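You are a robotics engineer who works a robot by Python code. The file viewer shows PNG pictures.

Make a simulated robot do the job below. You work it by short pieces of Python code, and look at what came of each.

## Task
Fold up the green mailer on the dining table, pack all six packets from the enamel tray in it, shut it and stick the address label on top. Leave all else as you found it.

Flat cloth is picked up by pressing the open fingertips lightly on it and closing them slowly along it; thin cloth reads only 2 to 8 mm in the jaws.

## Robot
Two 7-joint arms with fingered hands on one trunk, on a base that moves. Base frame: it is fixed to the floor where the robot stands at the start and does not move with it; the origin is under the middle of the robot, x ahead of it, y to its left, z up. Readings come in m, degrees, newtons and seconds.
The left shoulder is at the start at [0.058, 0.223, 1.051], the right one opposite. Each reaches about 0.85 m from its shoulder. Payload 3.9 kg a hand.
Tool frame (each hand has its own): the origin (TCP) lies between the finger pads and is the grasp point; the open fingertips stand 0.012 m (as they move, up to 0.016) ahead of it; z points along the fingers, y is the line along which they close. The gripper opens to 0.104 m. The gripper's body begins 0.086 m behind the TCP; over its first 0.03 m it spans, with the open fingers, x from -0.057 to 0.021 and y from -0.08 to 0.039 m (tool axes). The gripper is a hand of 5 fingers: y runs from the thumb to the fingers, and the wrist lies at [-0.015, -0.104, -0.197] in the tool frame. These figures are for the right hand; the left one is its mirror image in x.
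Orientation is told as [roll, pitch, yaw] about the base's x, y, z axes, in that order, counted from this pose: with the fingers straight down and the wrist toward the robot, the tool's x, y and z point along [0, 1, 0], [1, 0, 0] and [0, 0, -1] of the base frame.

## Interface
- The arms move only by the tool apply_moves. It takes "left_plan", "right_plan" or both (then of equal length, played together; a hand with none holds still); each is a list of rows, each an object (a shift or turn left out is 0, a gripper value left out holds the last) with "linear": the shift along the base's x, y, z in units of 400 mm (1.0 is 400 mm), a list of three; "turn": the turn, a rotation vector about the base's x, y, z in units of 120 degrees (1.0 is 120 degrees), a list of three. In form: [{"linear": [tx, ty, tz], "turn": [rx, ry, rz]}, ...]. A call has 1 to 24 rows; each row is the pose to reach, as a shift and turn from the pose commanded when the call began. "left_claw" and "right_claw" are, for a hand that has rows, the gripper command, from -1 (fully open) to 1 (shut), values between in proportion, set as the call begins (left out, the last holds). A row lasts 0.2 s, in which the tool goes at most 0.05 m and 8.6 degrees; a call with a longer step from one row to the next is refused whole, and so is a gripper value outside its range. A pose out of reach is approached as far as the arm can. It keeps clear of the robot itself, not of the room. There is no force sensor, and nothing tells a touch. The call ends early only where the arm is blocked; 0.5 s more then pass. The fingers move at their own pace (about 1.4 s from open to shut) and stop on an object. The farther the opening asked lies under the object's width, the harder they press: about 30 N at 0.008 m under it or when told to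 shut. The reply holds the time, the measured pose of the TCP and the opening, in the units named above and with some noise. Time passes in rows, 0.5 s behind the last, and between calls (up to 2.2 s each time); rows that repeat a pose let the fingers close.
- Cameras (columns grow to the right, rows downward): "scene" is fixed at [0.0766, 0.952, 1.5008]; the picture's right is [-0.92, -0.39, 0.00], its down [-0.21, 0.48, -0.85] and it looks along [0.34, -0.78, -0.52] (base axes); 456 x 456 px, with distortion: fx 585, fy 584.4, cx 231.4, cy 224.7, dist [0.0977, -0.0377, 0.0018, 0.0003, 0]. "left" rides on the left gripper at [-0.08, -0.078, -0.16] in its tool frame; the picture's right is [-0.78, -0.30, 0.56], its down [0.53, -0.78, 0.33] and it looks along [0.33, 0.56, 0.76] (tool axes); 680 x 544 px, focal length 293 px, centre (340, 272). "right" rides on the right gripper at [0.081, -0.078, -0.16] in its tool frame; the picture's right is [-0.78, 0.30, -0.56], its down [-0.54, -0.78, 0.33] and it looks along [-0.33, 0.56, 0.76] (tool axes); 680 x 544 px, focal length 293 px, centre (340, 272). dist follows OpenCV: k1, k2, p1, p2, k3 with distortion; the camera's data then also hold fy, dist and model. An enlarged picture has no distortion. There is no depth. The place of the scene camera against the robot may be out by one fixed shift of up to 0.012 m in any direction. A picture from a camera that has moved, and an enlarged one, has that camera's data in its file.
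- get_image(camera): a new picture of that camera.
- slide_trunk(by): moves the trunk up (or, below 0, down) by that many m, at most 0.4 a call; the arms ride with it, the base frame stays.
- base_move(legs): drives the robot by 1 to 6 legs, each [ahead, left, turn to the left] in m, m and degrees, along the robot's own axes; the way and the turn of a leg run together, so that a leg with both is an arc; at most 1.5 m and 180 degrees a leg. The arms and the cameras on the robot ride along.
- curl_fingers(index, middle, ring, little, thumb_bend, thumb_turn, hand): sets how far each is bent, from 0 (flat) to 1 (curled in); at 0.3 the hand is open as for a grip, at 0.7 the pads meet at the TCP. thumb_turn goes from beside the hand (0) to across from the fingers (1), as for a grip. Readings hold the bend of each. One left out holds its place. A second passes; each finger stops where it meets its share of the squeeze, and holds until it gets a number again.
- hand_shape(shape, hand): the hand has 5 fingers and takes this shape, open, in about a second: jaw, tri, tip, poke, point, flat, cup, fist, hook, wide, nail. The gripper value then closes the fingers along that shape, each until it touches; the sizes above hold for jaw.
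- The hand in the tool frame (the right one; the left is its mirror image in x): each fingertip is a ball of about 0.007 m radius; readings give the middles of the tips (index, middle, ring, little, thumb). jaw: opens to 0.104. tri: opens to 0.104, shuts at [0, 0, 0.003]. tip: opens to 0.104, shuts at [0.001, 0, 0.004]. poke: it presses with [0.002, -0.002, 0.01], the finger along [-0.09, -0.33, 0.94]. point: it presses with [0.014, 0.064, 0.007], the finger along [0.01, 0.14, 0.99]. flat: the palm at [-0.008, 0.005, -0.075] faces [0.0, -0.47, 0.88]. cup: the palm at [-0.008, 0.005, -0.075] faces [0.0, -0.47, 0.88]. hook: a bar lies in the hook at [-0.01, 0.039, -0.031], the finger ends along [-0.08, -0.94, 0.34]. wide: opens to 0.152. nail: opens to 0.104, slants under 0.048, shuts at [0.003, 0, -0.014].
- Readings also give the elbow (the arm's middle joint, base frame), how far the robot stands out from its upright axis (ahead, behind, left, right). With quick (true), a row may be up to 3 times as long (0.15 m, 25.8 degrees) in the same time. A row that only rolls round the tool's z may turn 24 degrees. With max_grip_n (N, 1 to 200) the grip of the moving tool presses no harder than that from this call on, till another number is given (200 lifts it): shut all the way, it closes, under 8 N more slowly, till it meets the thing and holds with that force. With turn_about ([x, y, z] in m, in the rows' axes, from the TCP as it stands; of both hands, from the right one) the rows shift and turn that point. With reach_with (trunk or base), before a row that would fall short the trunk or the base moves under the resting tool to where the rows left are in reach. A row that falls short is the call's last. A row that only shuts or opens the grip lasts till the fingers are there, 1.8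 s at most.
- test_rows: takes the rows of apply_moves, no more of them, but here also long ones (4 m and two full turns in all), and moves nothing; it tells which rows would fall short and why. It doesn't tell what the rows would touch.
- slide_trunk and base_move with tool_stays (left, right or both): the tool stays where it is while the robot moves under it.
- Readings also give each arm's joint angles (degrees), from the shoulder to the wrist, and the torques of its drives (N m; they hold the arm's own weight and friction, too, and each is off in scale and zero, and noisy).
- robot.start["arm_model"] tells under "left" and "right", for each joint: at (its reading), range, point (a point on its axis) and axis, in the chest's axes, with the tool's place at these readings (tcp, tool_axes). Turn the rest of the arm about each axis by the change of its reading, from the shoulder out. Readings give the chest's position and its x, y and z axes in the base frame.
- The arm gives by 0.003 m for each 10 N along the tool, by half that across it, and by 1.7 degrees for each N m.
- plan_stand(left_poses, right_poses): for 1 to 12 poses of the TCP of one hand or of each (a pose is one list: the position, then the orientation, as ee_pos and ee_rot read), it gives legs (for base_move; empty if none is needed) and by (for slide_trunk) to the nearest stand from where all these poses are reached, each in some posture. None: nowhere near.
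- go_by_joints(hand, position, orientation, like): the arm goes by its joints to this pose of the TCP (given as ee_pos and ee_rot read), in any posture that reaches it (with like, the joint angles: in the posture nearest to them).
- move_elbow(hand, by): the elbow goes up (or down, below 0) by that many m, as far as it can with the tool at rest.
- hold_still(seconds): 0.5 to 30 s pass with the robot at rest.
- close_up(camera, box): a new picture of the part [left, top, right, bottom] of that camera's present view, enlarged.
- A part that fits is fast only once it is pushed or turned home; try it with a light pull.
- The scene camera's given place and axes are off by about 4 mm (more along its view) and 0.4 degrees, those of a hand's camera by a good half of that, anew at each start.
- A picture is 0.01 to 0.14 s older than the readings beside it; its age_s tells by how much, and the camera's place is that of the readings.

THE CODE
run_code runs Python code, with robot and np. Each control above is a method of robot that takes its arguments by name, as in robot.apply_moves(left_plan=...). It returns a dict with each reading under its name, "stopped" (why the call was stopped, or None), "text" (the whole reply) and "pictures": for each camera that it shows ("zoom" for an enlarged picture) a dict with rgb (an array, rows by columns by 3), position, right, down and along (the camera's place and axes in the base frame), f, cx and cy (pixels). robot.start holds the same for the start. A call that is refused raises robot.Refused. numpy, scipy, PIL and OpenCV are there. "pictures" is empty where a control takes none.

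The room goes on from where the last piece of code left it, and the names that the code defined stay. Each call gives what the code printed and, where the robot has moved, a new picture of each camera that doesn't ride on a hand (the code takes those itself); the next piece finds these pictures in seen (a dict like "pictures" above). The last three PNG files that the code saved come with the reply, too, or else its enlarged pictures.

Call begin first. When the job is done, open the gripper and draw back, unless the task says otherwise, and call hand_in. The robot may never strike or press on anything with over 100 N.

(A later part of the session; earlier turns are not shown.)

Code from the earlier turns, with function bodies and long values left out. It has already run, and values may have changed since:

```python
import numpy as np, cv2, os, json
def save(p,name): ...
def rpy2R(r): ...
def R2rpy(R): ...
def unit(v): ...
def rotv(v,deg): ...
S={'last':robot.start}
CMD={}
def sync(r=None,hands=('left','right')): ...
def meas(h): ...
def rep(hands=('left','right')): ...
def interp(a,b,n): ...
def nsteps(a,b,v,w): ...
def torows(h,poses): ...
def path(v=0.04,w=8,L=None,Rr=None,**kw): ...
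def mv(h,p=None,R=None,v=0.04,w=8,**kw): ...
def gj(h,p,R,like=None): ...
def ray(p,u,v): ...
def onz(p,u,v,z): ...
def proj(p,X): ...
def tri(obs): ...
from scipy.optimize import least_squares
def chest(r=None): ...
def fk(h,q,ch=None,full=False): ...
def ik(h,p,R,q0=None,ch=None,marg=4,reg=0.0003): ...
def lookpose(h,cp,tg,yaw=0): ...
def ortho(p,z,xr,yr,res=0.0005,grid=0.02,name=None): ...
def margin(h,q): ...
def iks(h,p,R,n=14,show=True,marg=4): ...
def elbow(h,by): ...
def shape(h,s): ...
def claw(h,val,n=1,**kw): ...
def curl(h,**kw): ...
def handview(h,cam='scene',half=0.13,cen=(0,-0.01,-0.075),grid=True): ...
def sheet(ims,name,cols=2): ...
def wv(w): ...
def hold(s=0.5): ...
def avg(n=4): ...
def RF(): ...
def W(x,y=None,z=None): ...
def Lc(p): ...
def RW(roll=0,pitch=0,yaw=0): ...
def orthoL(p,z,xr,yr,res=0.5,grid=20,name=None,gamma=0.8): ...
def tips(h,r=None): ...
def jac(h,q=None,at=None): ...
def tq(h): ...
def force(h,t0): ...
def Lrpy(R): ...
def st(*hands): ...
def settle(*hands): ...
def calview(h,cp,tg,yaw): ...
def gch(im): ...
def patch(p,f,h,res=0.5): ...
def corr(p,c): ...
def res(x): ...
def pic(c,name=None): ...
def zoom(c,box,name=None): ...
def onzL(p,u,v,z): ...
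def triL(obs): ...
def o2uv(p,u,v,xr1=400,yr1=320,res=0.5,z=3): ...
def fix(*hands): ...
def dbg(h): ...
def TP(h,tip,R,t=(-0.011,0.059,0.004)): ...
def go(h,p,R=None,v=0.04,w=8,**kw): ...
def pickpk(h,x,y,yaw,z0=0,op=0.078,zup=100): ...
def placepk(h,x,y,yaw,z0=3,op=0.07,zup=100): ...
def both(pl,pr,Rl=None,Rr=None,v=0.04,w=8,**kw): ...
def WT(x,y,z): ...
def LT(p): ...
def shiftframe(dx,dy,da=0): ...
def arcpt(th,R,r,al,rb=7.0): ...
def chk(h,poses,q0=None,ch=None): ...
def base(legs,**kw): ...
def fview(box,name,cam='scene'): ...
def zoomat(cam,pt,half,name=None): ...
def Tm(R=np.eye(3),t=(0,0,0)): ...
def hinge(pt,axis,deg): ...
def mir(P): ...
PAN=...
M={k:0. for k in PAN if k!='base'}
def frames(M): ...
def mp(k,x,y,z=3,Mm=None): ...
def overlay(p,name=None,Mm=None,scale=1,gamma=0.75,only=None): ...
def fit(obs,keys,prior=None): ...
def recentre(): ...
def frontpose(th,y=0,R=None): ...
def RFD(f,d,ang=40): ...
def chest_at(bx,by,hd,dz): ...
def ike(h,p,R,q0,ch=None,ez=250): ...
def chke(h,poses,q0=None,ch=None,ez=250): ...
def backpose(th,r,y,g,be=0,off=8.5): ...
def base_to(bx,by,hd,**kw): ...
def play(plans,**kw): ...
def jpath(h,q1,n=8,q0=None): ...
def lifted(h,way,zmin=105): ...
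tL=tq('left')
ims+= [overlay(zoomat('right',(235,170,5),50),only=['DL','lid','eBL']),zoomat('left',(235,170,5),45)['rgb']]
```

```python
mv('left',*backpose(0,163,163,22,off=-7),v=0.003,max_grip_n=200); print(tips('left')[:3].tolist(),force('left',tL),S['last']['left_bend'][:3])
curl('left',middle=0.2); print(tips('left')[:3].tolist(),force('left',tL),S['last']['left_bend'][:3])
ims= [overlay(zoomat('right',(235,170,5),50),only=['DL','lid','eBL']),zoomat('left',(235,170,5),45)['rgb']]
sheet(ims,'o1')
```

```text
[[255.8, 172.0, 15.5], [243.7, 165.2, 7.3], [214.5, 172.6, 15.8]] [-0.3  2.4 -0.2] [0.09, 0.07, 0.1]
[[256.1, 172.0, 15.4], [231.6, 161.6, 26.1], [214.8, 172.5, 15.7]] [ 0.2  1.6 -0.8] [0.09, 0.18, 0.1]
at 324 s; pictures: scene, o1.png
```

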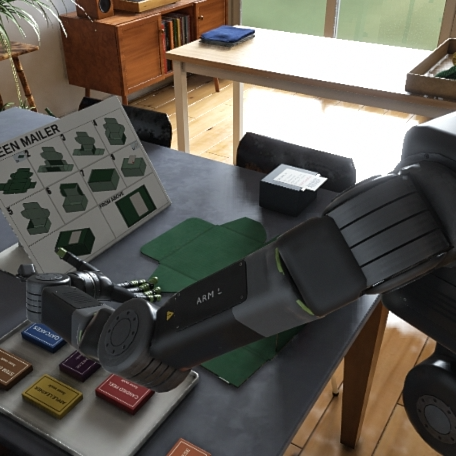

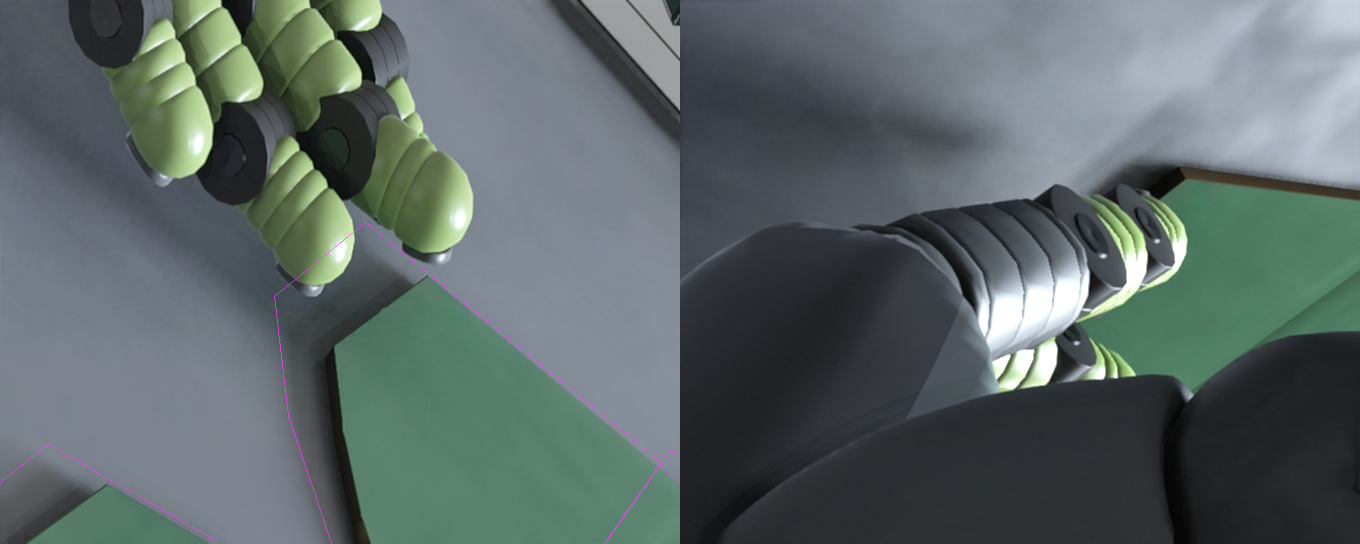

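```python
mv('left',*backpose(0,150,215,22,off=-12),v=0.01); curl('left',middle=0.12)
go('right',(-31,45,140),v=0.02); shape('right','jaw'); claw('right',-1,n=4,max_grip_n=200)
go('right',(-90,-30,170),RW(5,8,5))
from scipy.ndimage import map_coordinates, gaussian_filter
def gmask(p):
    im=gaussian_filter(p['rgb'].astype(np.float32),(0.7,0.7,0))+4; r,g,b=im[...,0],im[...,1],im[...,2]
    v=(g-r)/(g+r+b); lime=(r-b)/(g+r+b)
    return np.clip((v-0.035)/0.05,0,1)*(lime<0.04)
SLOTS=[[(x-14,y-2),(x+14,y-2),(x+14,y+2),(x-14,y+2)] for x in (-37.5,37.5) for y in (-107,107)]
def autofit(pics,keys,iters=(14,8,5,3),verbose=True,panels=None,pw=0.05):
    G=[gmask(p) for p in pics]; smp=[]
    for k,v in PAN.items():
        if panels and k not in panels: continue
        P=np.array(v[3],float)
        for a,b in zip(P,np.roll(P,-1,0)):
            n=int(np.linalg.norm(b-a)//5)
            for t in (np.arange(n)+.5)/max(n,1): smp.append((k,a+(b-a)*t,unit(b-a)))
    ks=[s[0] for s in smp]; P0=np.array([[*s[1],1.5,1] for s in smp]); D0=np.array([[*s[2],0,0] for s in smp])
    def pts(Mm):
        T=frames(Mm); TT=np.array([T[k] for k in ks]); return np.einsum('nij,nj->ni',TT,P0)[:,:3],np.einsum('nij,nj->ni',TT,D0)[:,:3],TT[:,:3,2]
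    xs=np.array([M[k] for k in keys])
    for rad in iters:
        X,D,N=pts(M); T=frames(M); cons=[]
        for p,g in zip(pics,G):
            H,Wd=g.shape; sil=np.zeros((H,Wd),np.uint8)
            for k,v in PAN.items():
                Q=W((np.array([[x,y,1.5,1] for x,y in v[3]])@T[k].T)[:,:3])
                if ((Q-p['position'])@p['along']).min()>0.01: cv2.fillPoly(sil,[np.round(np.clip(proj(p,Q),-5e3,5e3)*8).astype(np.int32)],1,shift=3)
            sil=cv2.morphologyEx(sil,cv2.MORPH_CLOSE,np.ones((5,5),np.uint8))
            side=np.sign(((Lc(p['position'])-X)*N).sum(1))[:,None]*1.5
            Xw=W(X+N*side); uv=proj(p,Xw); t=proj(p,W(X+N*side+D))-uv; t/=np.linalg.norm(t,axis=1,keepdims=True)+1e-9; n=np.c_[t[:,1],-t[:,0]]
            ok=((Xw-p['position'])@p['along']>0.03)&(uv[:,0]>rad+3)&(uv[:,1]>rad+3)&(uv[:,0]<Wd-rad-4)&(uv[:,1]<H-rad-4)
            at=lambda im,q: map_coordinates(im,[q[...,1],q[...,0]],order=1)
            a=at(sil.astype(np.float32),uv+6*n); b=at(sil.astype(np.float32),uv-6*n); ok&=np.abs(a-b)>0.9; n*=np.where(b>a,1,-1)[:,None]
            s=np.arange(-rad-3,rad+3.1,0.5); prof=at(g,uv[:,None]+s[None,:,None]*n[:,None])
            for i in np.where(ok)[0]:
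                pr=prof[i]; c=np.where((pr[:-1]>=0.5)&(pr[1:]<0.5))[0]; c=[j for j in c if 5<=j<len(s)-7 and pr[j-5]>0.7 and pr[j+6]<0.3]
                if len(c):
                    j=min(c,key=lambda j:abs(s[j])); cons.append((id(p),i,side[i,0],uv[i]+n[i]*(s[j]+0.5*(pr[j]-.5)/(pr[j]-pr[j+1])),n[i]))
        grp=[(p,[c for c in cons if c[0]==id(p)]) for p in pics]
        grp=[(p,np.array([c[1] for c in cs]),np.array([c[2] for c in cs])[:,None],np.array([c[3] for c in cs]),np.array([c[4] for c in cs])) for p,cs in grp if cs]
        def f(x):
            Mm=dict(M); Mm.update(zip(keys,x)); X,D,N=pts(Mm)
            return np.concatenate([((proj(p,W(X[i]+N[i]*sd))-q)*n).sum(1) for p,i,sd,q,n in grp]+[(x-xs)*pw])
        s_=least_squares(f,[M[k] for k in keys],loss='cauchy',f_scale=max(1,rad/4),max_nfev=20); M.update(zip(keys,s_.x))
    if verbose: print({k:round(float(M[k]),1) for k in keys},'n',len(cons),'med',round(float(np.median(np.abs(s_.fun))),2))
r=pic('right'); s=zoomat('scene',(80,0,30),330); l=pic('left')
M['yaw']=-3
autofit([r,s],['x','y','yaw']); sheet([overlay(r),overlay(s,scale=1.19)],'o1')
```

```text
{'x': -4.1, 'y': -0.8, 'yaw': -2.5} n 559 med 0.79
at 332 s; pictures: scene, o1.png
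```

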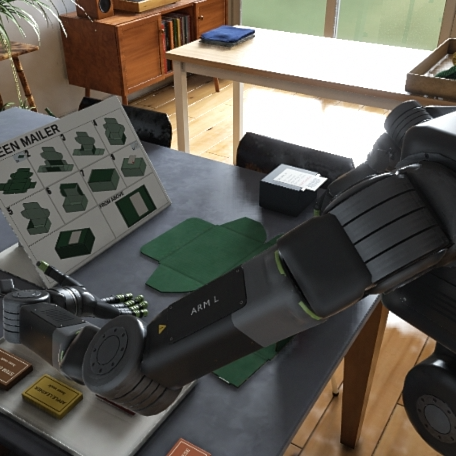

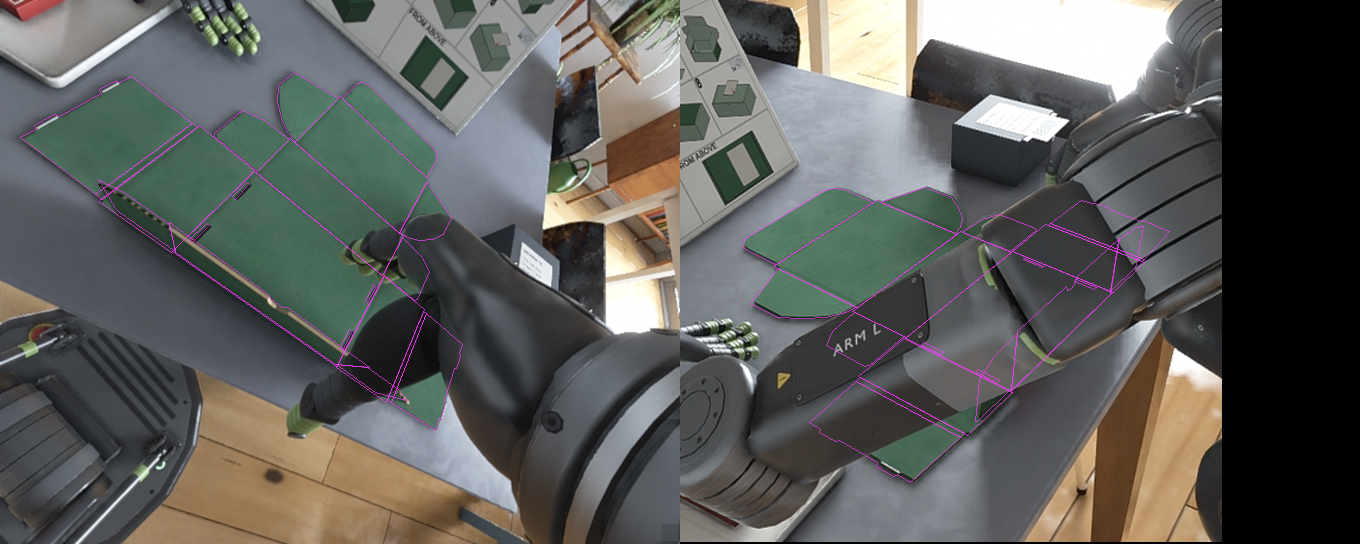

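```python
recentre()
mv('left',*backpose(0,135,205,22,off=-12),v=0.01)
go('right',(-73,2,120),RW(0,0,0),right_claw=wv(0.04)); hold(0.5); fix('right')
go('right',(-73,2,62),v=0.015); st('right'); print(tips('right').tolist())
claw('right',1,n=2,max_grip_n=20); st('right'); print(tips('right').tolist())
path(v=0.008,w=3,Rr=[(W(-55,2,132),RW(0,14,0))]); st('right')
r=pic('right'); s=zoomat('scene',(80,0,30),300); l=pic('left')
M.update(z=50,pitch=15,B=8,lid=7)
sheet([r['rgb'],l['rgb'],s['rgb']],'o1')
```

```text
frame in table coords [-43.   -5.2   0. ] -6.636710697370457
R tcp [-72.4   0.8  61.8] rpy [ 0.1  0.  -0.1] err [ 0.6 -1.2 -0.2] w 0.0409 bend [0.55, 0.55, 0.54, 0.55, 0.54, 1.0] q [ 52  36 -88 129  15 -84  77]
[[-46.0, 6.4, 57.7], [-45.5, -10.1, 56.9], [-44.1, -27.5, 62.3], [-43.5, -42.2, 74.1], [-101.2, 0.5, 58.7]]
R tcp [-72.2   0.6  63. ] rpy [0.  0.1 0.1] err [ 0.8 -1.4  1. ] w 0.0004 bend [0.71, 0.71, 0.71, 0.72, 0.68, 1.0] q [ 52  36 -88 130  15 -84  77]
[[-66.8, 5.5, 60.2], [-68.4, -12.0, 59.3], [-70.1, -26.3, 62.7], [-70.1, -41.3, 75.0], [-80.2, 0.1, 61.5]]
R tcp [-53.6   1.9 134.8] rpy [-0.2 14.2  0.1] err [ 1.4 -0.1  2.8] w 0.0004 bend [0.71, 0.71, 0.71, 0.72, 0.68, 1.0] q [ 63  31 -77 124  47 -94  70]
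at 341 s; pictures: scene, o1.png
```

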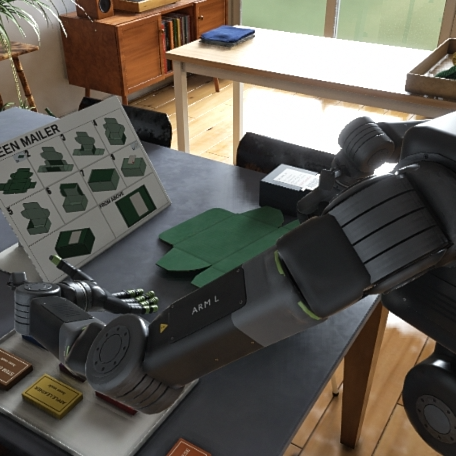

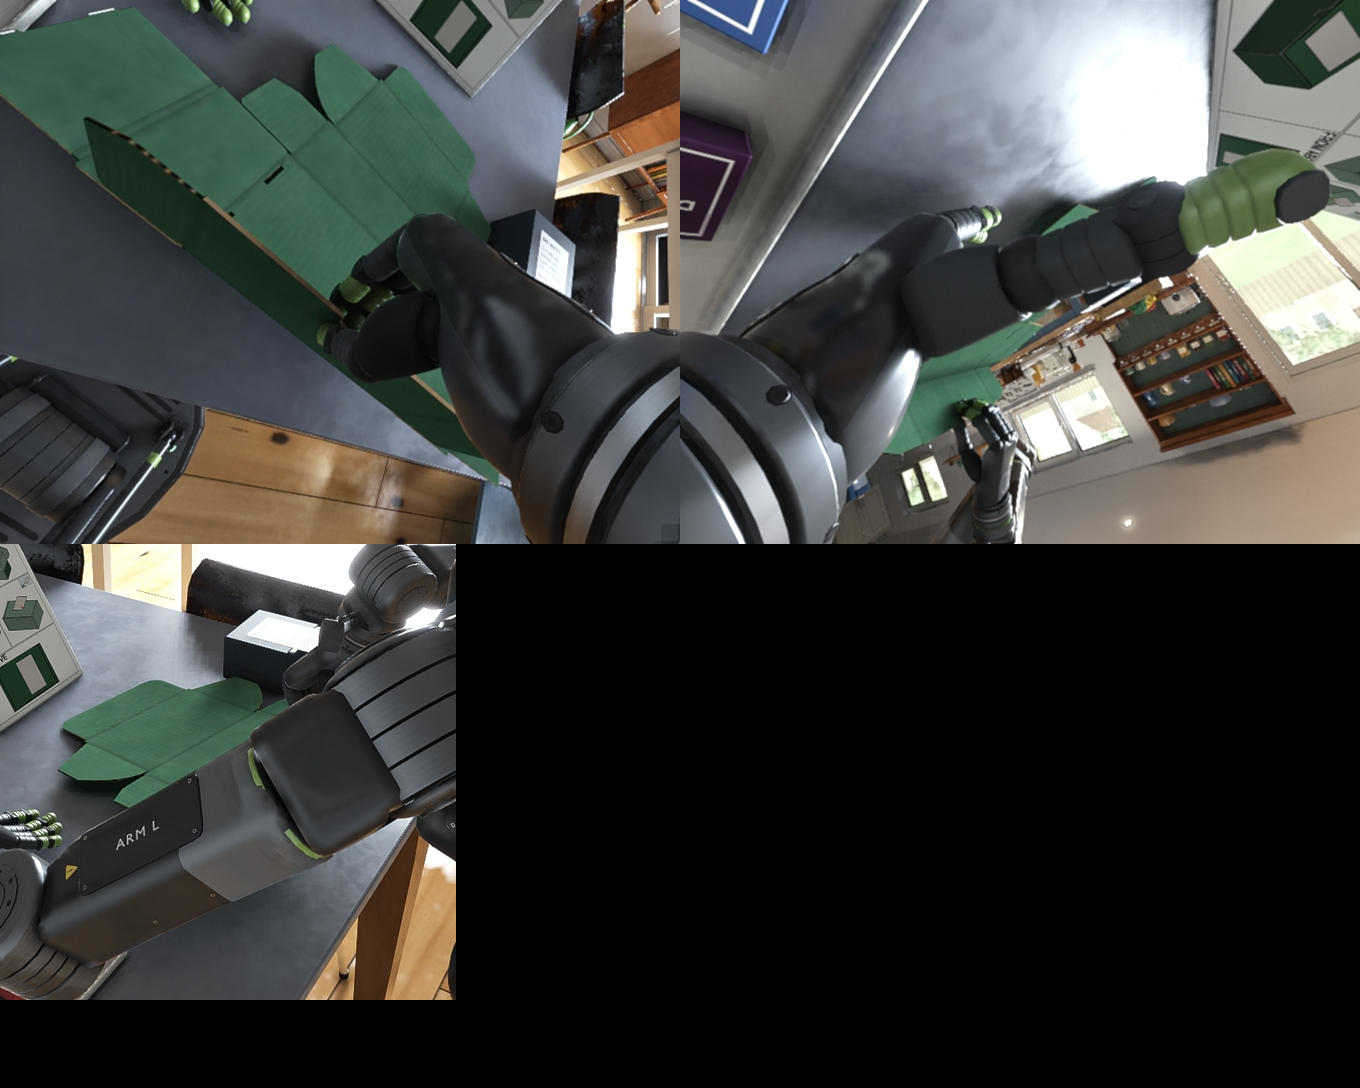

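```python
fit([(r,'base',(37.5,107),(274,176)),(r,'eBL',(76,177),(241,99)),(r,'B',(153,103),(331,121)),(r,'DL',(260,174),(333,44)),(r,'DL',(215,174),(315,56)),(r,'lid',(292,98),(386,80)),(s,'DL',(260,174),(58,226)),(s,'DL',(215,174),(77,236)),(s,'lid',(292,98),(84,195)),(r,'eFL',(-136,177.5),(86,118))],['x','y','z','yaw','pitch','roll','B','lid'])
autofit([r,s],['x','y','z','yaw','pitch','roll','B','lid','tuck','DL'],iters=(6,4,3))
sheet([overlay(r),overlay(s,scale=1.19)],'o1')
for k,x,y in [('DL',260,174),('DL',215,174),('DL',190,158),('DL',170,138),('eBL',135,177),('eBL',76,177),('lid',215,102),('tuck',367,0),('SL',73,194),('IL',66,280)]: print(k,x,y,mp(k,x,y,0).round(1))
```

```text
{'x': 2.7, 'y': -15.7, 'z': 60.6, 'yaw': -8.8, 'pitch': 10.5, 'roll': -3.1, 'B': 0.5, 'lid': 2.6} res [ 0.5 -1.9 -1.   1.4  2.8  3.   0.3 -1.   0.3 -0.7 -1.8  0.2 -1.9 -0.3 -0.8  0.3  1.5  0.1 -0.4  0.1]
{'x': 2.2, 'y': -14.3, 'z': 59.0, 'yaw': -8.9, 'pitch': 11.7, 'roll': -1.7, 'B': 2.8, 'lid': 0.9, 'tuck': -0.4, 'DL': -0.7} n 490 med 0.33
DL 260 174 [281.4 118.5  11.2]
DL 215 174 [237.3 125.3  17.4]
DL 190 158 [210.5 113.2  21.5]
DL 170 138 [188.   96.5  25.1]
eBL 135 177 [159.6 140.3  29.5]
eBL 76 177 [102.  149.2  38.6]
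lid 215 102 [226.8  54.1  20.4]
tuck 367 0 [360.4 -69.6   1.9]
SL 73 194 [101.5 166.5  38.5]
IL 66 280 [107.4 252.5  37.4]
at 341 s; pictures: o1.png
```

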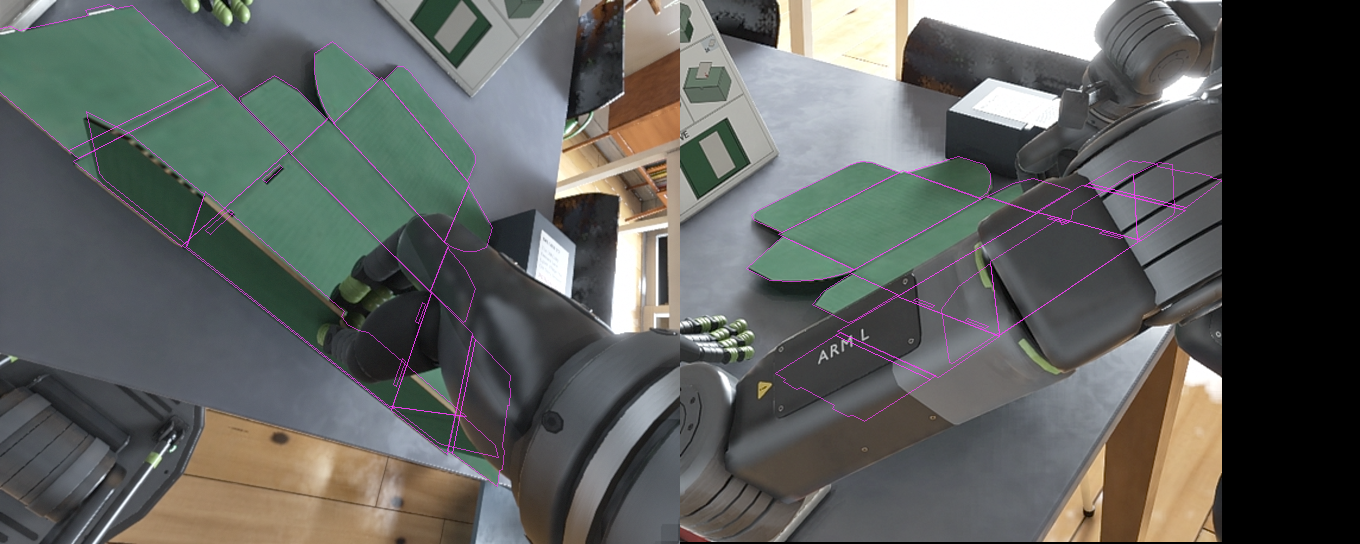

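```python
path(v=0.006,w=1.5,Rr=[(W(-53,4,160),RW(0,16,11))]); st('right')
M.update(y=0,yaw=2,z=80,pitch=15)
r=pic('right'); s=zoomat('scene',(80,0,30),300)
autofit([r,s],['x','y','z','yaw','pitch','roll'],iters=(25,18,10)); autofit([r,s],['x','y','z','yaw','pitch','roll','B','lid'],iters=(6,4,3))
sheet([overlay(r),overlay(s,scale=1.19)],'o1')
for k,x,y in [('DL',260,174),('DL',215,174),('DL',190,158),('DL',170,138),('eBL',135,177),('eBL',76,177),('lid',215,102),('tuck',367,0),('SL',73,194),('IL',66,280)]: print(k,x,y,mp(k,x,y,0).round(1))
```

```text
R tcp [-51.8   2.8 161.6] rpy [ 0.1 16.2 11.3] err [ 1.2 -1.2  1.6] w 0.0005 bend [0.71, 0.71, 0.72, 0.72, 0.68, 1.0] q [ 67  31 -74 123  55 -92  58]
{'x': 0.2, 'y': 6.4, 'z': 84.5, 'yaw': 4.7, 'pitch': 15.9, 'roll': 0.6} n 503 med 0.71
{'x': -1.1, 'y': 5.1, 'z': 89.2, 'yaw': 4.9, 'pitch': 18.3, 'roll': 0.9, 'B': 4.2, 'lid': 2.4} n 465 med 0.39
DL 260 174 [235.8 199.7  27.1]
DL 215 174 [191.9 196.   36.2]
DL 190 158 [168.8 178.1  41.2]
DL 170 138 [150.9 156.5  45.2]
eBL 135 177 [113.9 192.5  54.1]
eBL 76 177 [ 56.8 187.7  68.4]
lid 215 102 [197.8 124.3  36. ]
tuck 367 0 [354.2  35.    3.1]
SL 73 194 [ 52.4 204.4  69.4]
IL 66 280 [ 38.9 289.6  72.9]
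at 344 s; pictures: scene, o1.png
```

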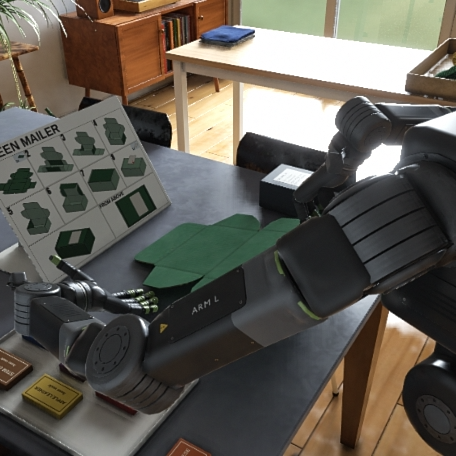

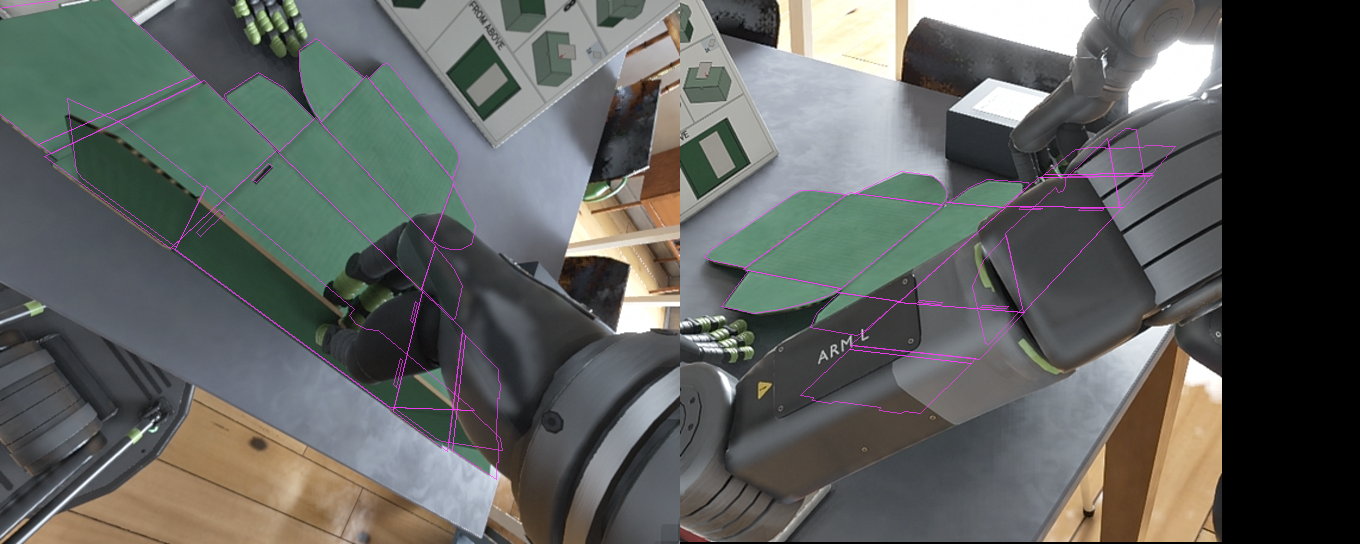

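```python
path(v=0.01,L=[backpose(0,135,200,16,off=-11),backpose(0,135,112,16,off=-11)]); st('left'); print(tips('left')[:4].tolist())
path(v=0.008,w=2,Rr=[(W(-62,3,100),RW(0,8,10.5)),(W(-73,2,62),RW(0,0,10))]); st('right')
claw('right',wv(0.05),n=4); go('right',(-78,0,165),RW(5,8,5),v=0.02)
M.update(x=0,y=3,yaw=3.5,z=0,pitch=0,roll=0,B=7,lid=0,DL=12)
r=pic('right'); s=zoomat('scene',(80,0,30),300)
autofit([r,s],['x','y','yaw','B'],iters=(18,10)); autofit([r,s],['x','y','z','yaw','pitch','roll','B','lid','DL','F'],iters=(6,4,3))
sheet([overlay(r),overlay(s,scale=1.19)],'o1')
```

```text
L tcp [220.3 140.6 101.2] rpy [179.8  66.1 -90.1] err [ 2.1 -2.   1.6] w 0.167 bend [0.04, 0.12, 0.1, 0.04, 0.01, 0.0] q [ 40  28 -36  46 125 -70  78]
[[230.8, 120.2, 10.7], [209.7, 109.1, 17.5], [190.3, 118.7, 17.0], [167.3, 141.2, 21.5]]
R tcp [-71.    2.5  63.9] rpy [-0.2  0.  10.3] err [2.  0.5 1.9] w 0.0004 bend [0.71, 0.71, 0.72, 0.72, 0.68, 1.0] q [ 50  39 -85 129  18 -76  65]
{'x': 2.3, 'y': 3.8, 'yaw': -4.9, 'B': 8.9} n 402 med 1.26
{'x': -0.2, 'y': -5.1, 'z': 6.7, 'yaw': -4.2, 'pitch': -0.2, 'roll': 2.3, 'B': 12.5, 'lid': -7.4, 'DL': 1.6, 'F': 87.3} n 474 med 0.56
at 354 s; pictures: scene, o1.png
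```

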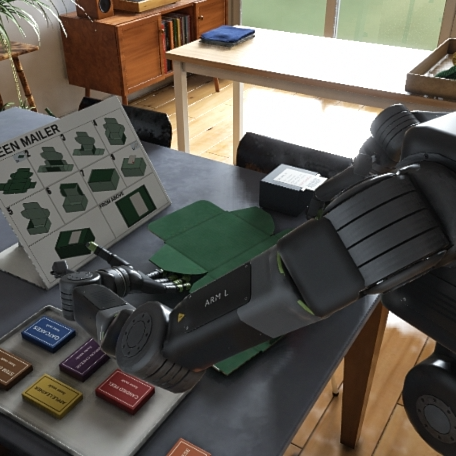

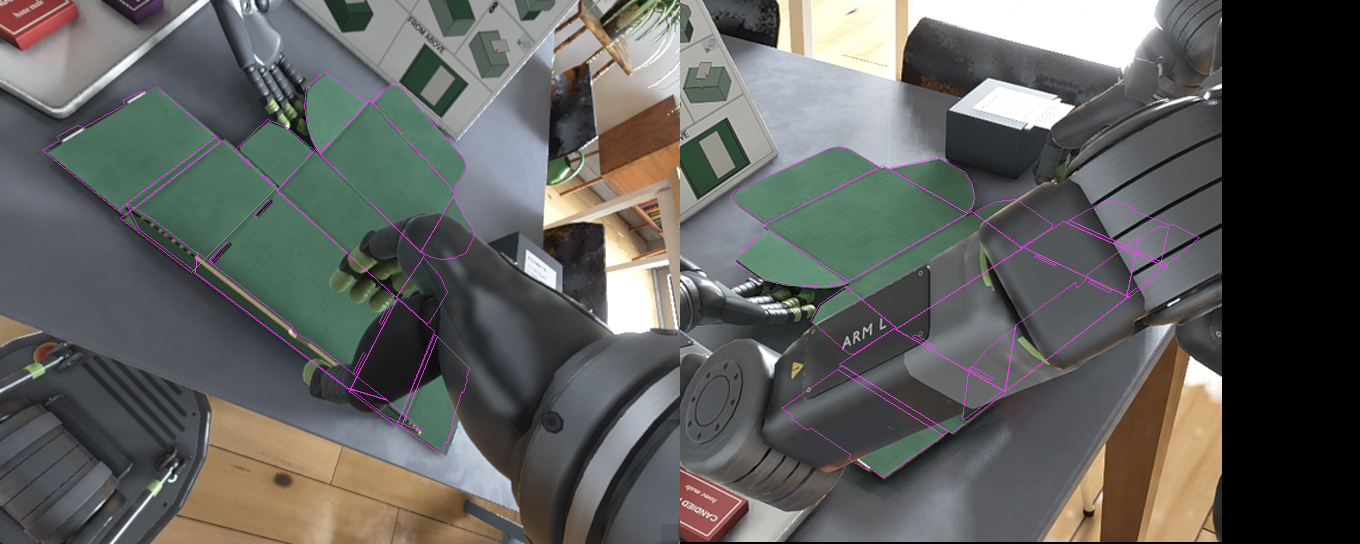

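```python
recentre()
def pressshape(h):
    shape(h,'flat'); curl(h,index=0.55,middle=0.55,ring=0.55,little=0.55,thumb_bend=0.0,thumb_turn=0.0); hold(1)
go('right',(-40,45,165),RW(0,0,8),max_grip_n=200); pressshape('right'); print(S['last']['right_fingertips'])
go('right',(-31,45,30),v=0.025); tR=tq('right'); print(tips('right')[:3].tolist())
go('right',(-31,45,8),v=0.005); print(tips('right')[:3].tolist(),force('right',tR)); st('right')
curl('left',index=0.1,middle=0.1,ring=0.1)
def ipath(keys,step=5):
    out=[]
    for a,b in zip(keys[:-1],keys[1:]):
        n=max(1,int(abs(b[0]-a[0])//step))
        for k in range(1,n+1): out.append(np.array(a,float)+(np.array(b,float)-a)*k/n)
    return out
path(v=0.009,w=3,L=[backpose(12,135,110,12)]+[backpose(*k) for k in ipath([(12,135,110,12,0),(22,140,88,5,3),(45,135,82,-8,10)])]); st(); print(tips('left')[:4].tolist(),force('right',tR),Lc(S['last']['left_elbow']))
M.update(B=42,lid=0,DL=0)
r=pic('right'); s=zoomat('scene',(80,0,60),300)
autofit([r,s],['x','y','yaw','B','lid'],iters=(18,10,5,3))
sheet([overlay(r),overlay(s,scale=1.19)],'o1')
```

```text
frame in table coords [-43.8 -10.2   0. ] -10.803749973867639
[[0.0061, 0.0273, 0.0037], [-0.0111, 0.0279, 0.0031], [-0.0275, 0.0269, 0.0], [-0.0474, 0.0273, -0.0128], [0.1071, -0.0467, -0.0902]]
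[[-4.0, 53.4, 27.8], [-1.1, 36.4, 28.3], [0.2, 20.0, 31.4]]
[[-2.2, 54.0, 10.5], [0.4, 37.6, 8.5], [3.2, 21.0, 14.1]] [0.2 0.  7.4]
R tcp [-27.3  44.5  14. ] rpy [ 0.2 -0.4  7.9] err [ 3.7 -0.5  6. ] w 0.1402 bend [0.56, 0.55, 0.55, 0.55, 0.0, 0.04] q [ 51  27 -90 114  14 -75  74]
L tcp [142.  143.2 153.7] rpy [-122.5   34.7  -62.2] err [ 0.5  0.8 -0.3] w 0.1682 bend [0.01, 0.15, 0.09, 0.04, 0.0, 0.0] q [ 50  18 -32  25 126 -97  26]
R tcp [-29.   41.4  14.6] rpy [-0.  -0.5  7.8] err [ 2.  -3.6  6.6] w 0.1407 bend [0.53, 0.57, 0.55, 0.55, 0.0, 0.04] q [ 51  27 -90 114  13 -75  74]
[[199.0, 86.8, 98.1], [168.0, 86.3, 97.7], [162.9, 93.9, 76.7], [152.8, 121.5, 61.1]] [-2.4 -2.3  9.8] [-67.9 380.4 237.5]
{'x': 6.2, 'y': -11.3, 'yaw': -0.7, 'B': 41.6, 'lid': -4.0} n 111 med 1.14
at 368 s; pictures: scene, o1.png
```

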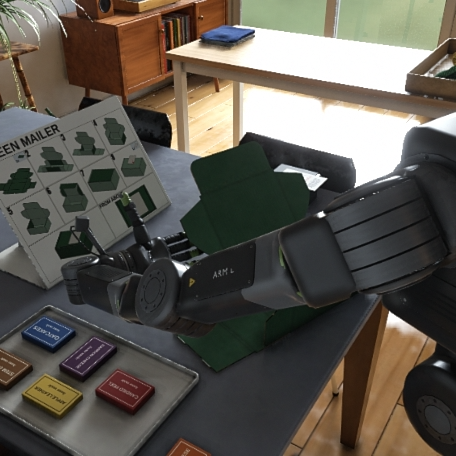

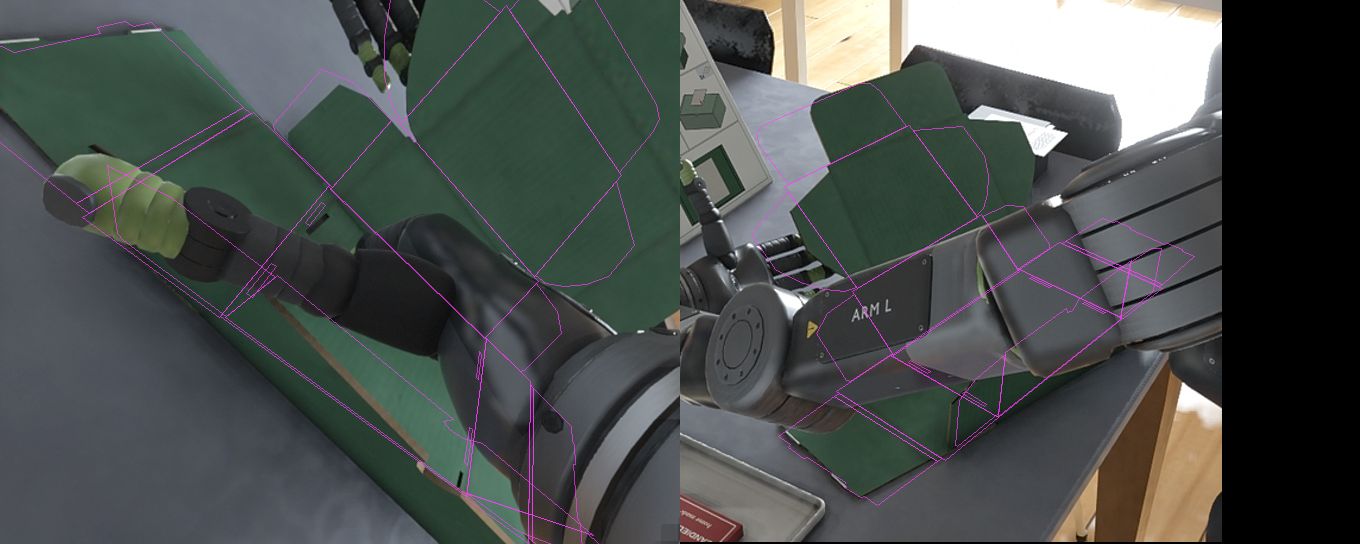

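```python
k_=1.19; M.update(yaw=-12)
fit([(r,'base',(37.5,107),(317,224)),(r,'eBL',(135,177),(339,85)),(r,'eBL',(76,177),(288,135)),(r,'B',(153,103),(415,138)),(r,'eFL',(-136,177.5),(92,147)),(r,'IL',(66,280),(184,29)),(r,'F',(-153.5,10.5),(424,463)),(s,'lid',(292,99),(150/k_,165/k_)),(s,'DL',(260,174),(111/k_,211/k_)),(s,'DR',(260,-174),(343/k_,123/k_))],['x','y','z','yaw','pitch','roll','B','lid','F','DL'])
sheet([overlay(r),overlay(s,scale=1.19)],'o1')
```

```text
{'x': -13.3, 'y': -11.1, 'z': -2.3, 'yaw': -8.5, 'pitch': 0.1, 'roll': 0.8, 'B': 49.1, 'lid': 1.5, 'F': 84.2, 'DL': 8.0} res [ 0.6 -0.6  1.  -2.2 -2.   0.8  0.3  4.5 -0.8  0.1  0.2  0.6  0.1 -0.8  0.7 -1.4 -0.7 -1.3 -1.7 -0.5]
at 368 s; pictures: o1.png
```

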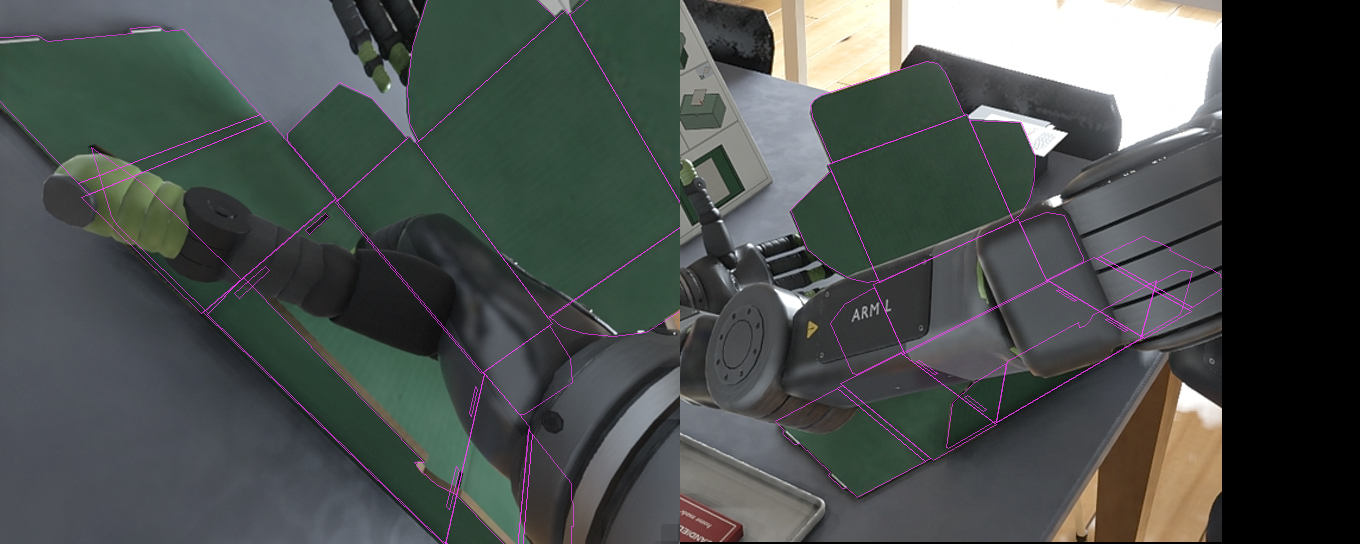

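```python
def rot_about(pose,pt,deg,ax=(0,0,1)):
    Q=RF()@rotv(ax,deg)@RF().T; c=W(pt); return (c+Q@(pose[0]-c),Q@pose[1])
go('right',(-31,45,10.5),v=0.005)
p0=CMD['left']; pr0=CMD['right']
path(v=0.006,w=2,L=[rot_about(p0,(0,45,0),a) for a in (5,10,15,19)],Rr=[rot_about(pr0,(0,45,0),a*0.5) for a in (5,10,15,19)]); st()
r=pic('right'); s=zoomat('scene',(80,0,60),300)
M.update(x=6,y=0,yaw=6,z=0,pitch=0,roll=0)
def gmask(p):
    im=gaussian_filter(p['rgb'].astype(np.float32),(0.7,0.7,0))+3; r,g,b=im[...,0],im[...,1],im[...,2]
    v=(g-np.maximum(r,b-0.02*(g+r+b)))/(g+r+b); lime=(r-b)/(g+r+b)
    return np.clip((v-0.02)/0.04,0,1)*(lime<0.07)
autofit([r,s],['x','y','yaw'],iters=(25,18,10));autofit([r,s],['x','y','yaw','B','lid','DL'],iters=(8,5,3))
sheet([overlay(r),overlay(s,scale=1.19),np.repeat((gmask(r)*255).astype(np.uint8)[...,None],3,2),np.repeat((gmask(s)*255).astype(np.uint8)[...,None],3,2)],'o1')
```

```text
L tcp [103.2 185.  154.4] rpy [-122.5   34.2  -43.3] err [1.1 1.7 0.4] w 0.1683 bend [0.01, 0.09, 0.07, 0.04, 0.0, 0.0] q [ 21  34 -22  71 133 -68  36]
R tcp [-28.3  39.9  13.9] rpy [ 0.  -0.1 17.6] err [2.3 0.  3.4] w 0.1401 bend [0.6, 0.59, 0.55, 0.55, 0.0, 0.04] q [ 53  30 -92 114  17 -67  66]
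{'x': -1.0, 'y': -8.8, 'yaw': 7.2} n 261 med 2.56
{'x': -1.5, 'y': -10.8, 'yaw': 7.3, 'B': 47.5, 'lid': 2.3, 'DL': 5.8} n 161 med 0.95
at 372 s; pictures: scene, o1.png
```

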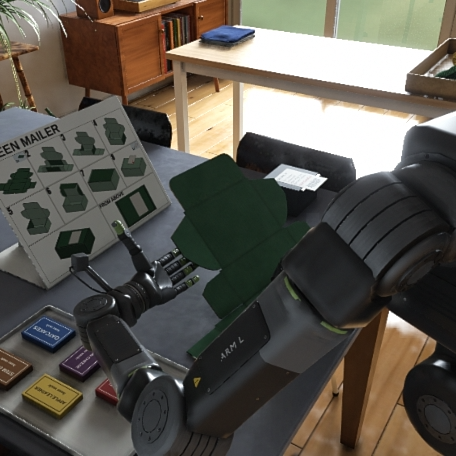

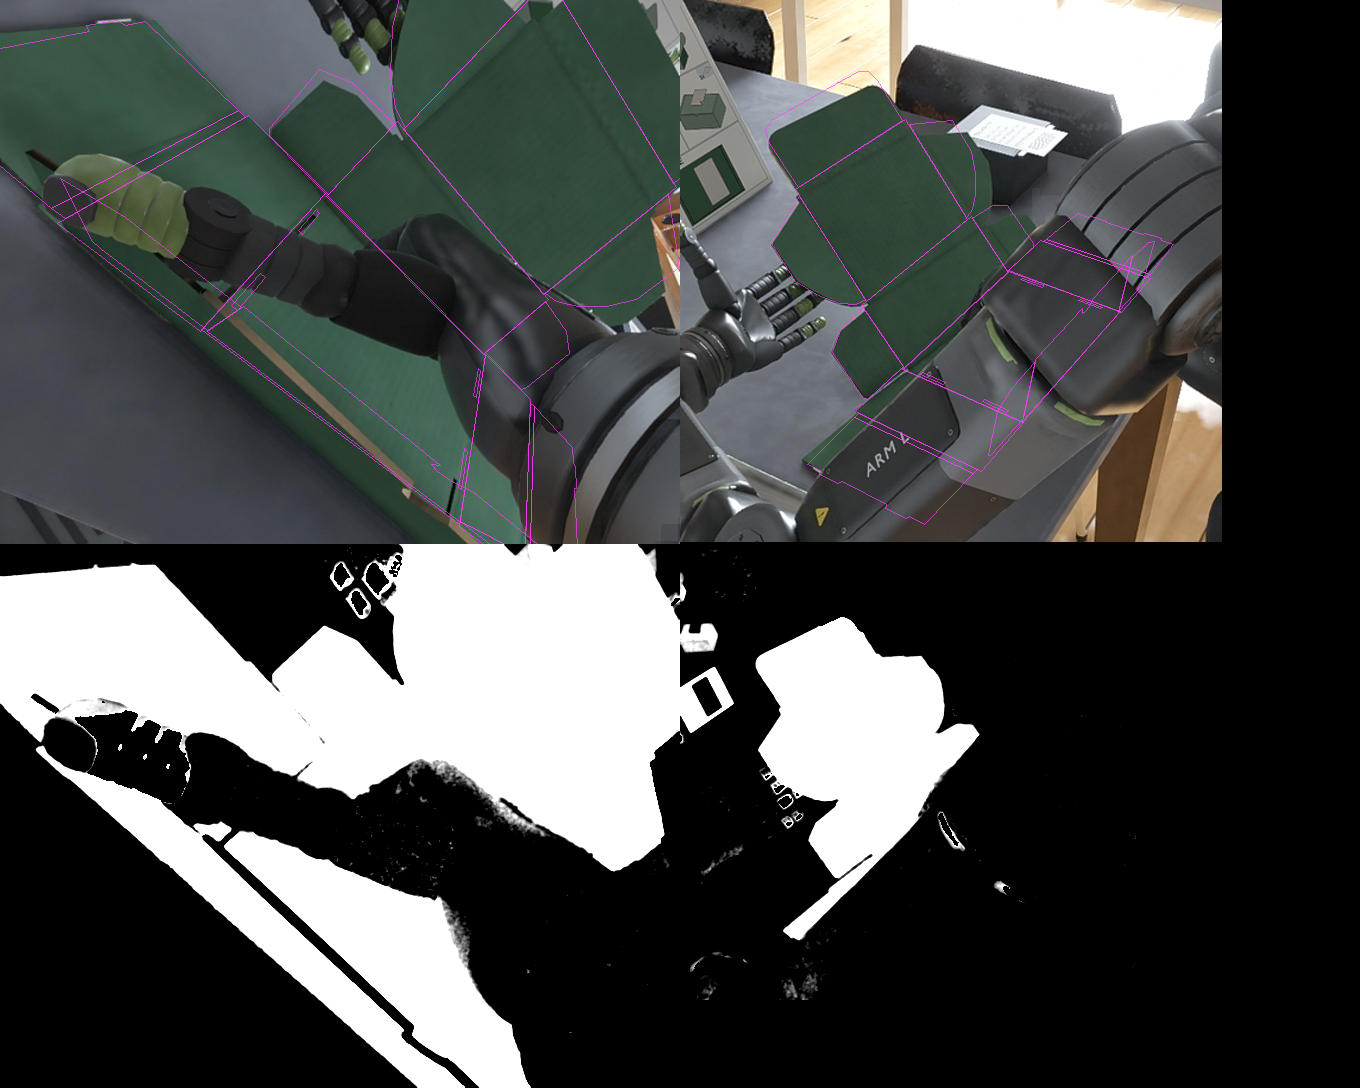

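```python
fit([(r,'base',(37.5,107),(308,222)),(r,'eBL',(135,177),(327,79)),(r,'eBL',(76,177),(272,131)),(r,'B',(153,103),(403,139)),(r,'eFL',(-136,177.5),(30,152)),(r,'IL',(66,280),(156,22)),(r,'F',(-153.5,10.5),(410,488)),(s,'lid',(292,99),(116/k_,190/k_)),(s,'DL',(260,174),(92/k_,245/k_)),(s,'DR',(260,-174),(289/k_,134/k_))],['x','y','z','yaw','pitch','roll','B','lid','F','DL'])
autofit([r,s],['x','y','yaw','z','roll','pitch','B','lid','DL'],iters=(5,3))
sheet([overlay(r),overlay(s,scale=1.19)],'o1'); print(tips('right').tolist()); print(tips('left').tolist())
```

```text
{'x': -14.4, 'y': -7.2, 'z': -1.0, 'yaw': 2.7, 'pitch': -0.1, 'roll': 0.3, 'B': 41.0, 'lid': 3.4, 'F': 82.8, 'DL': 8.5} res [-2.9  1.1 -1.2  0.1 -1.2  0.4 -0.4  0.2  0.4 -0.   2.8 -1.9  0.2  0.5  2.2  2.5 -1.3 -1.8 -2.1 -3.2]
{'x': -17.8, 'y': -7.4, 'yaw': 2.5, 'z': 0.7, 'roll': 0.1, 'pitch': 1.0, 'B': 41.7, 'lid': 2.4, 'DL': 8.5} n 373 med 0.53
[[-8.4, 48.5, 10.3], [-4.4, 36.3, 11.3], [5.6, 21.8, 13.9], [12.0, 3.0, 26.7], [-105.4, 127.8, 104.0]]
[[175.7, 149.7, 99.5], [154.5, 139.0, 90.0], [141.8, 145.4, 76.2], [121.0, 167.4, 62.0], [183.8, 291.8, 215.2]]
at 372 s; pictures: o1.png
```

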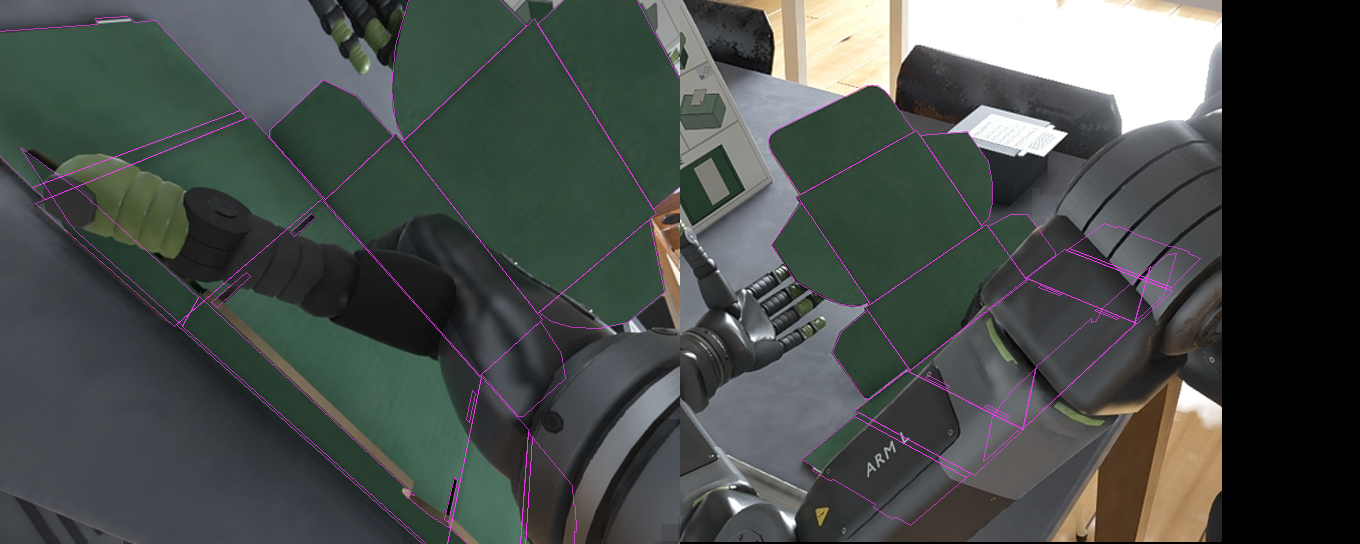

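```python
M['x']=-16.5; recentre(); print(tips('left')[:3].tolist())
p0=CMD['left']
path(v=0.008,w=3,L=[backpose(35,132,139,-2,6),backpose(22,132,139,5,3),backpose(10,132,139,10,0)]); print(tips('left')[:4].tolist()); curl('left',index=0.1,middle=0.1,ring=0.1)
go('right',(-20,55,40),RW(0,0,8),v=0.01); curl('right',index=0.55,middle=0.55,ring=0.55,little=0.55)
go('right',(-31,68,30),RW(0,0,5),v=0.01)
r=pic('right'); s=zoomat('scene',(80,0,60),300); M.update(B=18,DL=3,lid=0)
autofit([r,s],['x','y','yaw','B'],iters=(18,10));autofit([r,s],['x','y','yaw','B','lid','DL'],iters=(6,4,3))
sheet([overlay(r),overlay(s,scale=1.19)],'o1')
```

```text
frame in table coords [-61.4 -14.4   0. ] -8.27140715991263
[[199.0, 148.5, 99.5], [177.3, 138.7, 90.0], [164.9, 145.6, 76.2]]
[[227.7, 152.9, 12.1], [203.6, 141.4, 18.0], [185.7, 150.4, 8.3], [162.4, 173.9, 14.1]]
{'x': 3.7, 'y': 1.6, 'yaw': -0.2, 'B': 13.2} n 550 med 1.4
{'x': 4.1, 'y': 1.9, 'yaw': -0.2, 'B': 13.4, 'lid': -0.2, 'DL': 2.0} n 484 med 1.1
at 379 s; pictures: scene, o1.png
```

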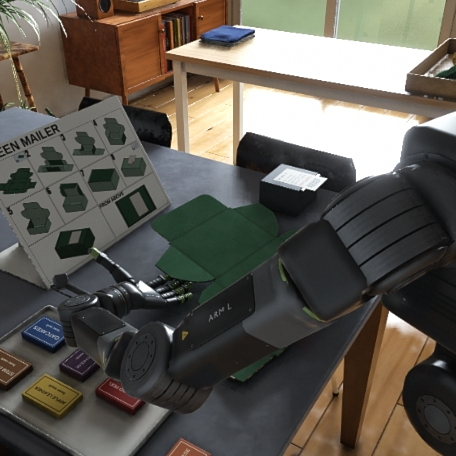

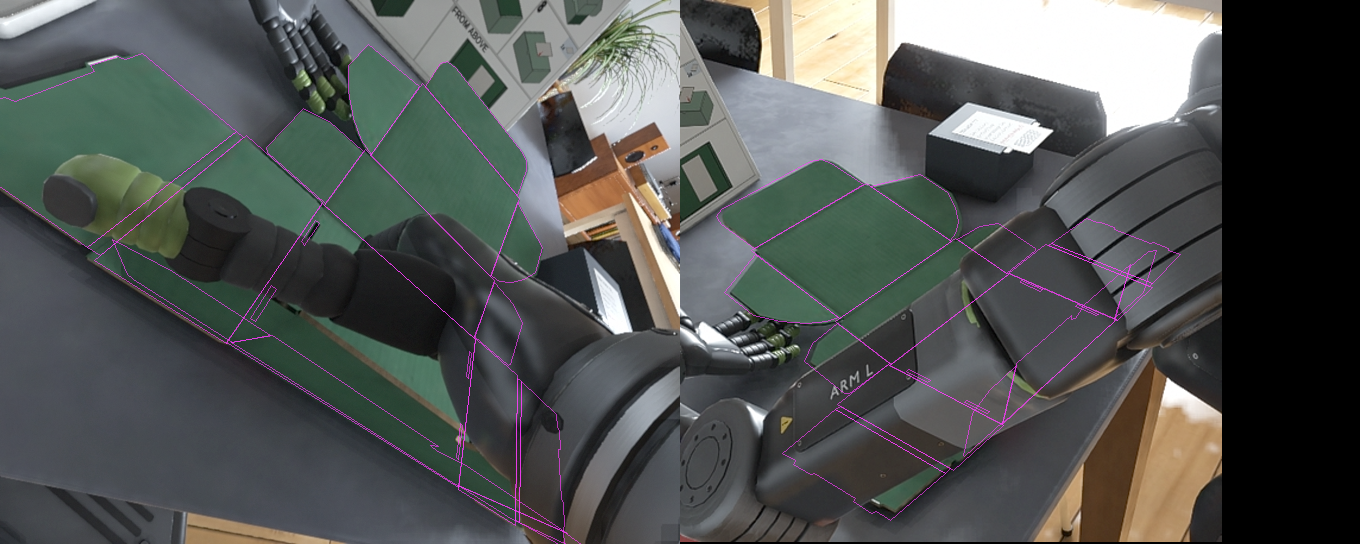

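```python
recentre(); tR=tq('right')
go('right',(-31,68,14),v=0.005); go('right',(-31,68,3),v=0.004); print(tips('right')[:3].tolist(),force('right',tR)); st('right')
def bp0(r,y,z,g):
    p,R=backpose(0,r,y,g,0,off=0); return p+[0,0,(z-1.5)/1000],R
path(v=0.008,L=[bp0(150,135,10,13),bp0(150,84,10,12)]); st('left'); print(tips('left')[:4].tolist(),Lc(S['last']['left_elbow']))
r=pic('right'); s=zoomat('scene',(80,0,60),300)
autofit([r,s],['x','y','yaw','B','lid','DL'],iters=(10,6,4,3))
sheet([overlay(r),overlay(s,scale=1.19)],'o1')
```

```text
frame in table coords [-57.1 -13.1   0. ] -8.460796455454677
[[-2.1, 74.1, 9.7], [-0.2, 57.7, 9.3], [2.3, 41.5, 13.6]] [ 0.7 -0.8 13.8]
R tcp [-27.   66.3  13.2] rpy [ 0.1 -0.9  5.4] err [ 4.  -1.7 10.2] w 0.1398 bend [0.57, 0.56, 0.55, 0.55, 0.0, 0.04] q [ 50  24 -92 115  11 -78  76]
L tcp [233.3 120.3  94.9] rpy [179.4  61.9 -90.5] err [ 0.1 -0.2  0.1] w 0.166 bend [0.1, 0.1, 0.1, 0.04, 0.0, 0.0] q [ 46  20 -37  30 128 -74  70]
[[242.4, 91.9, 15.0], [221.2, 82.9, 11.0], [201.4, 91.0, 12.2], [180.0, 115.3, 15.6]] [-54.3 393.7 222.8]
{'x': -5.0, 'y': -0.2, 'yaw': -0.1, 'B': 20.0, 'lid': -2.2, 'DL': 1.5} n 582 med 0.73
at 384 s; pictures: scene, o1.png
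```

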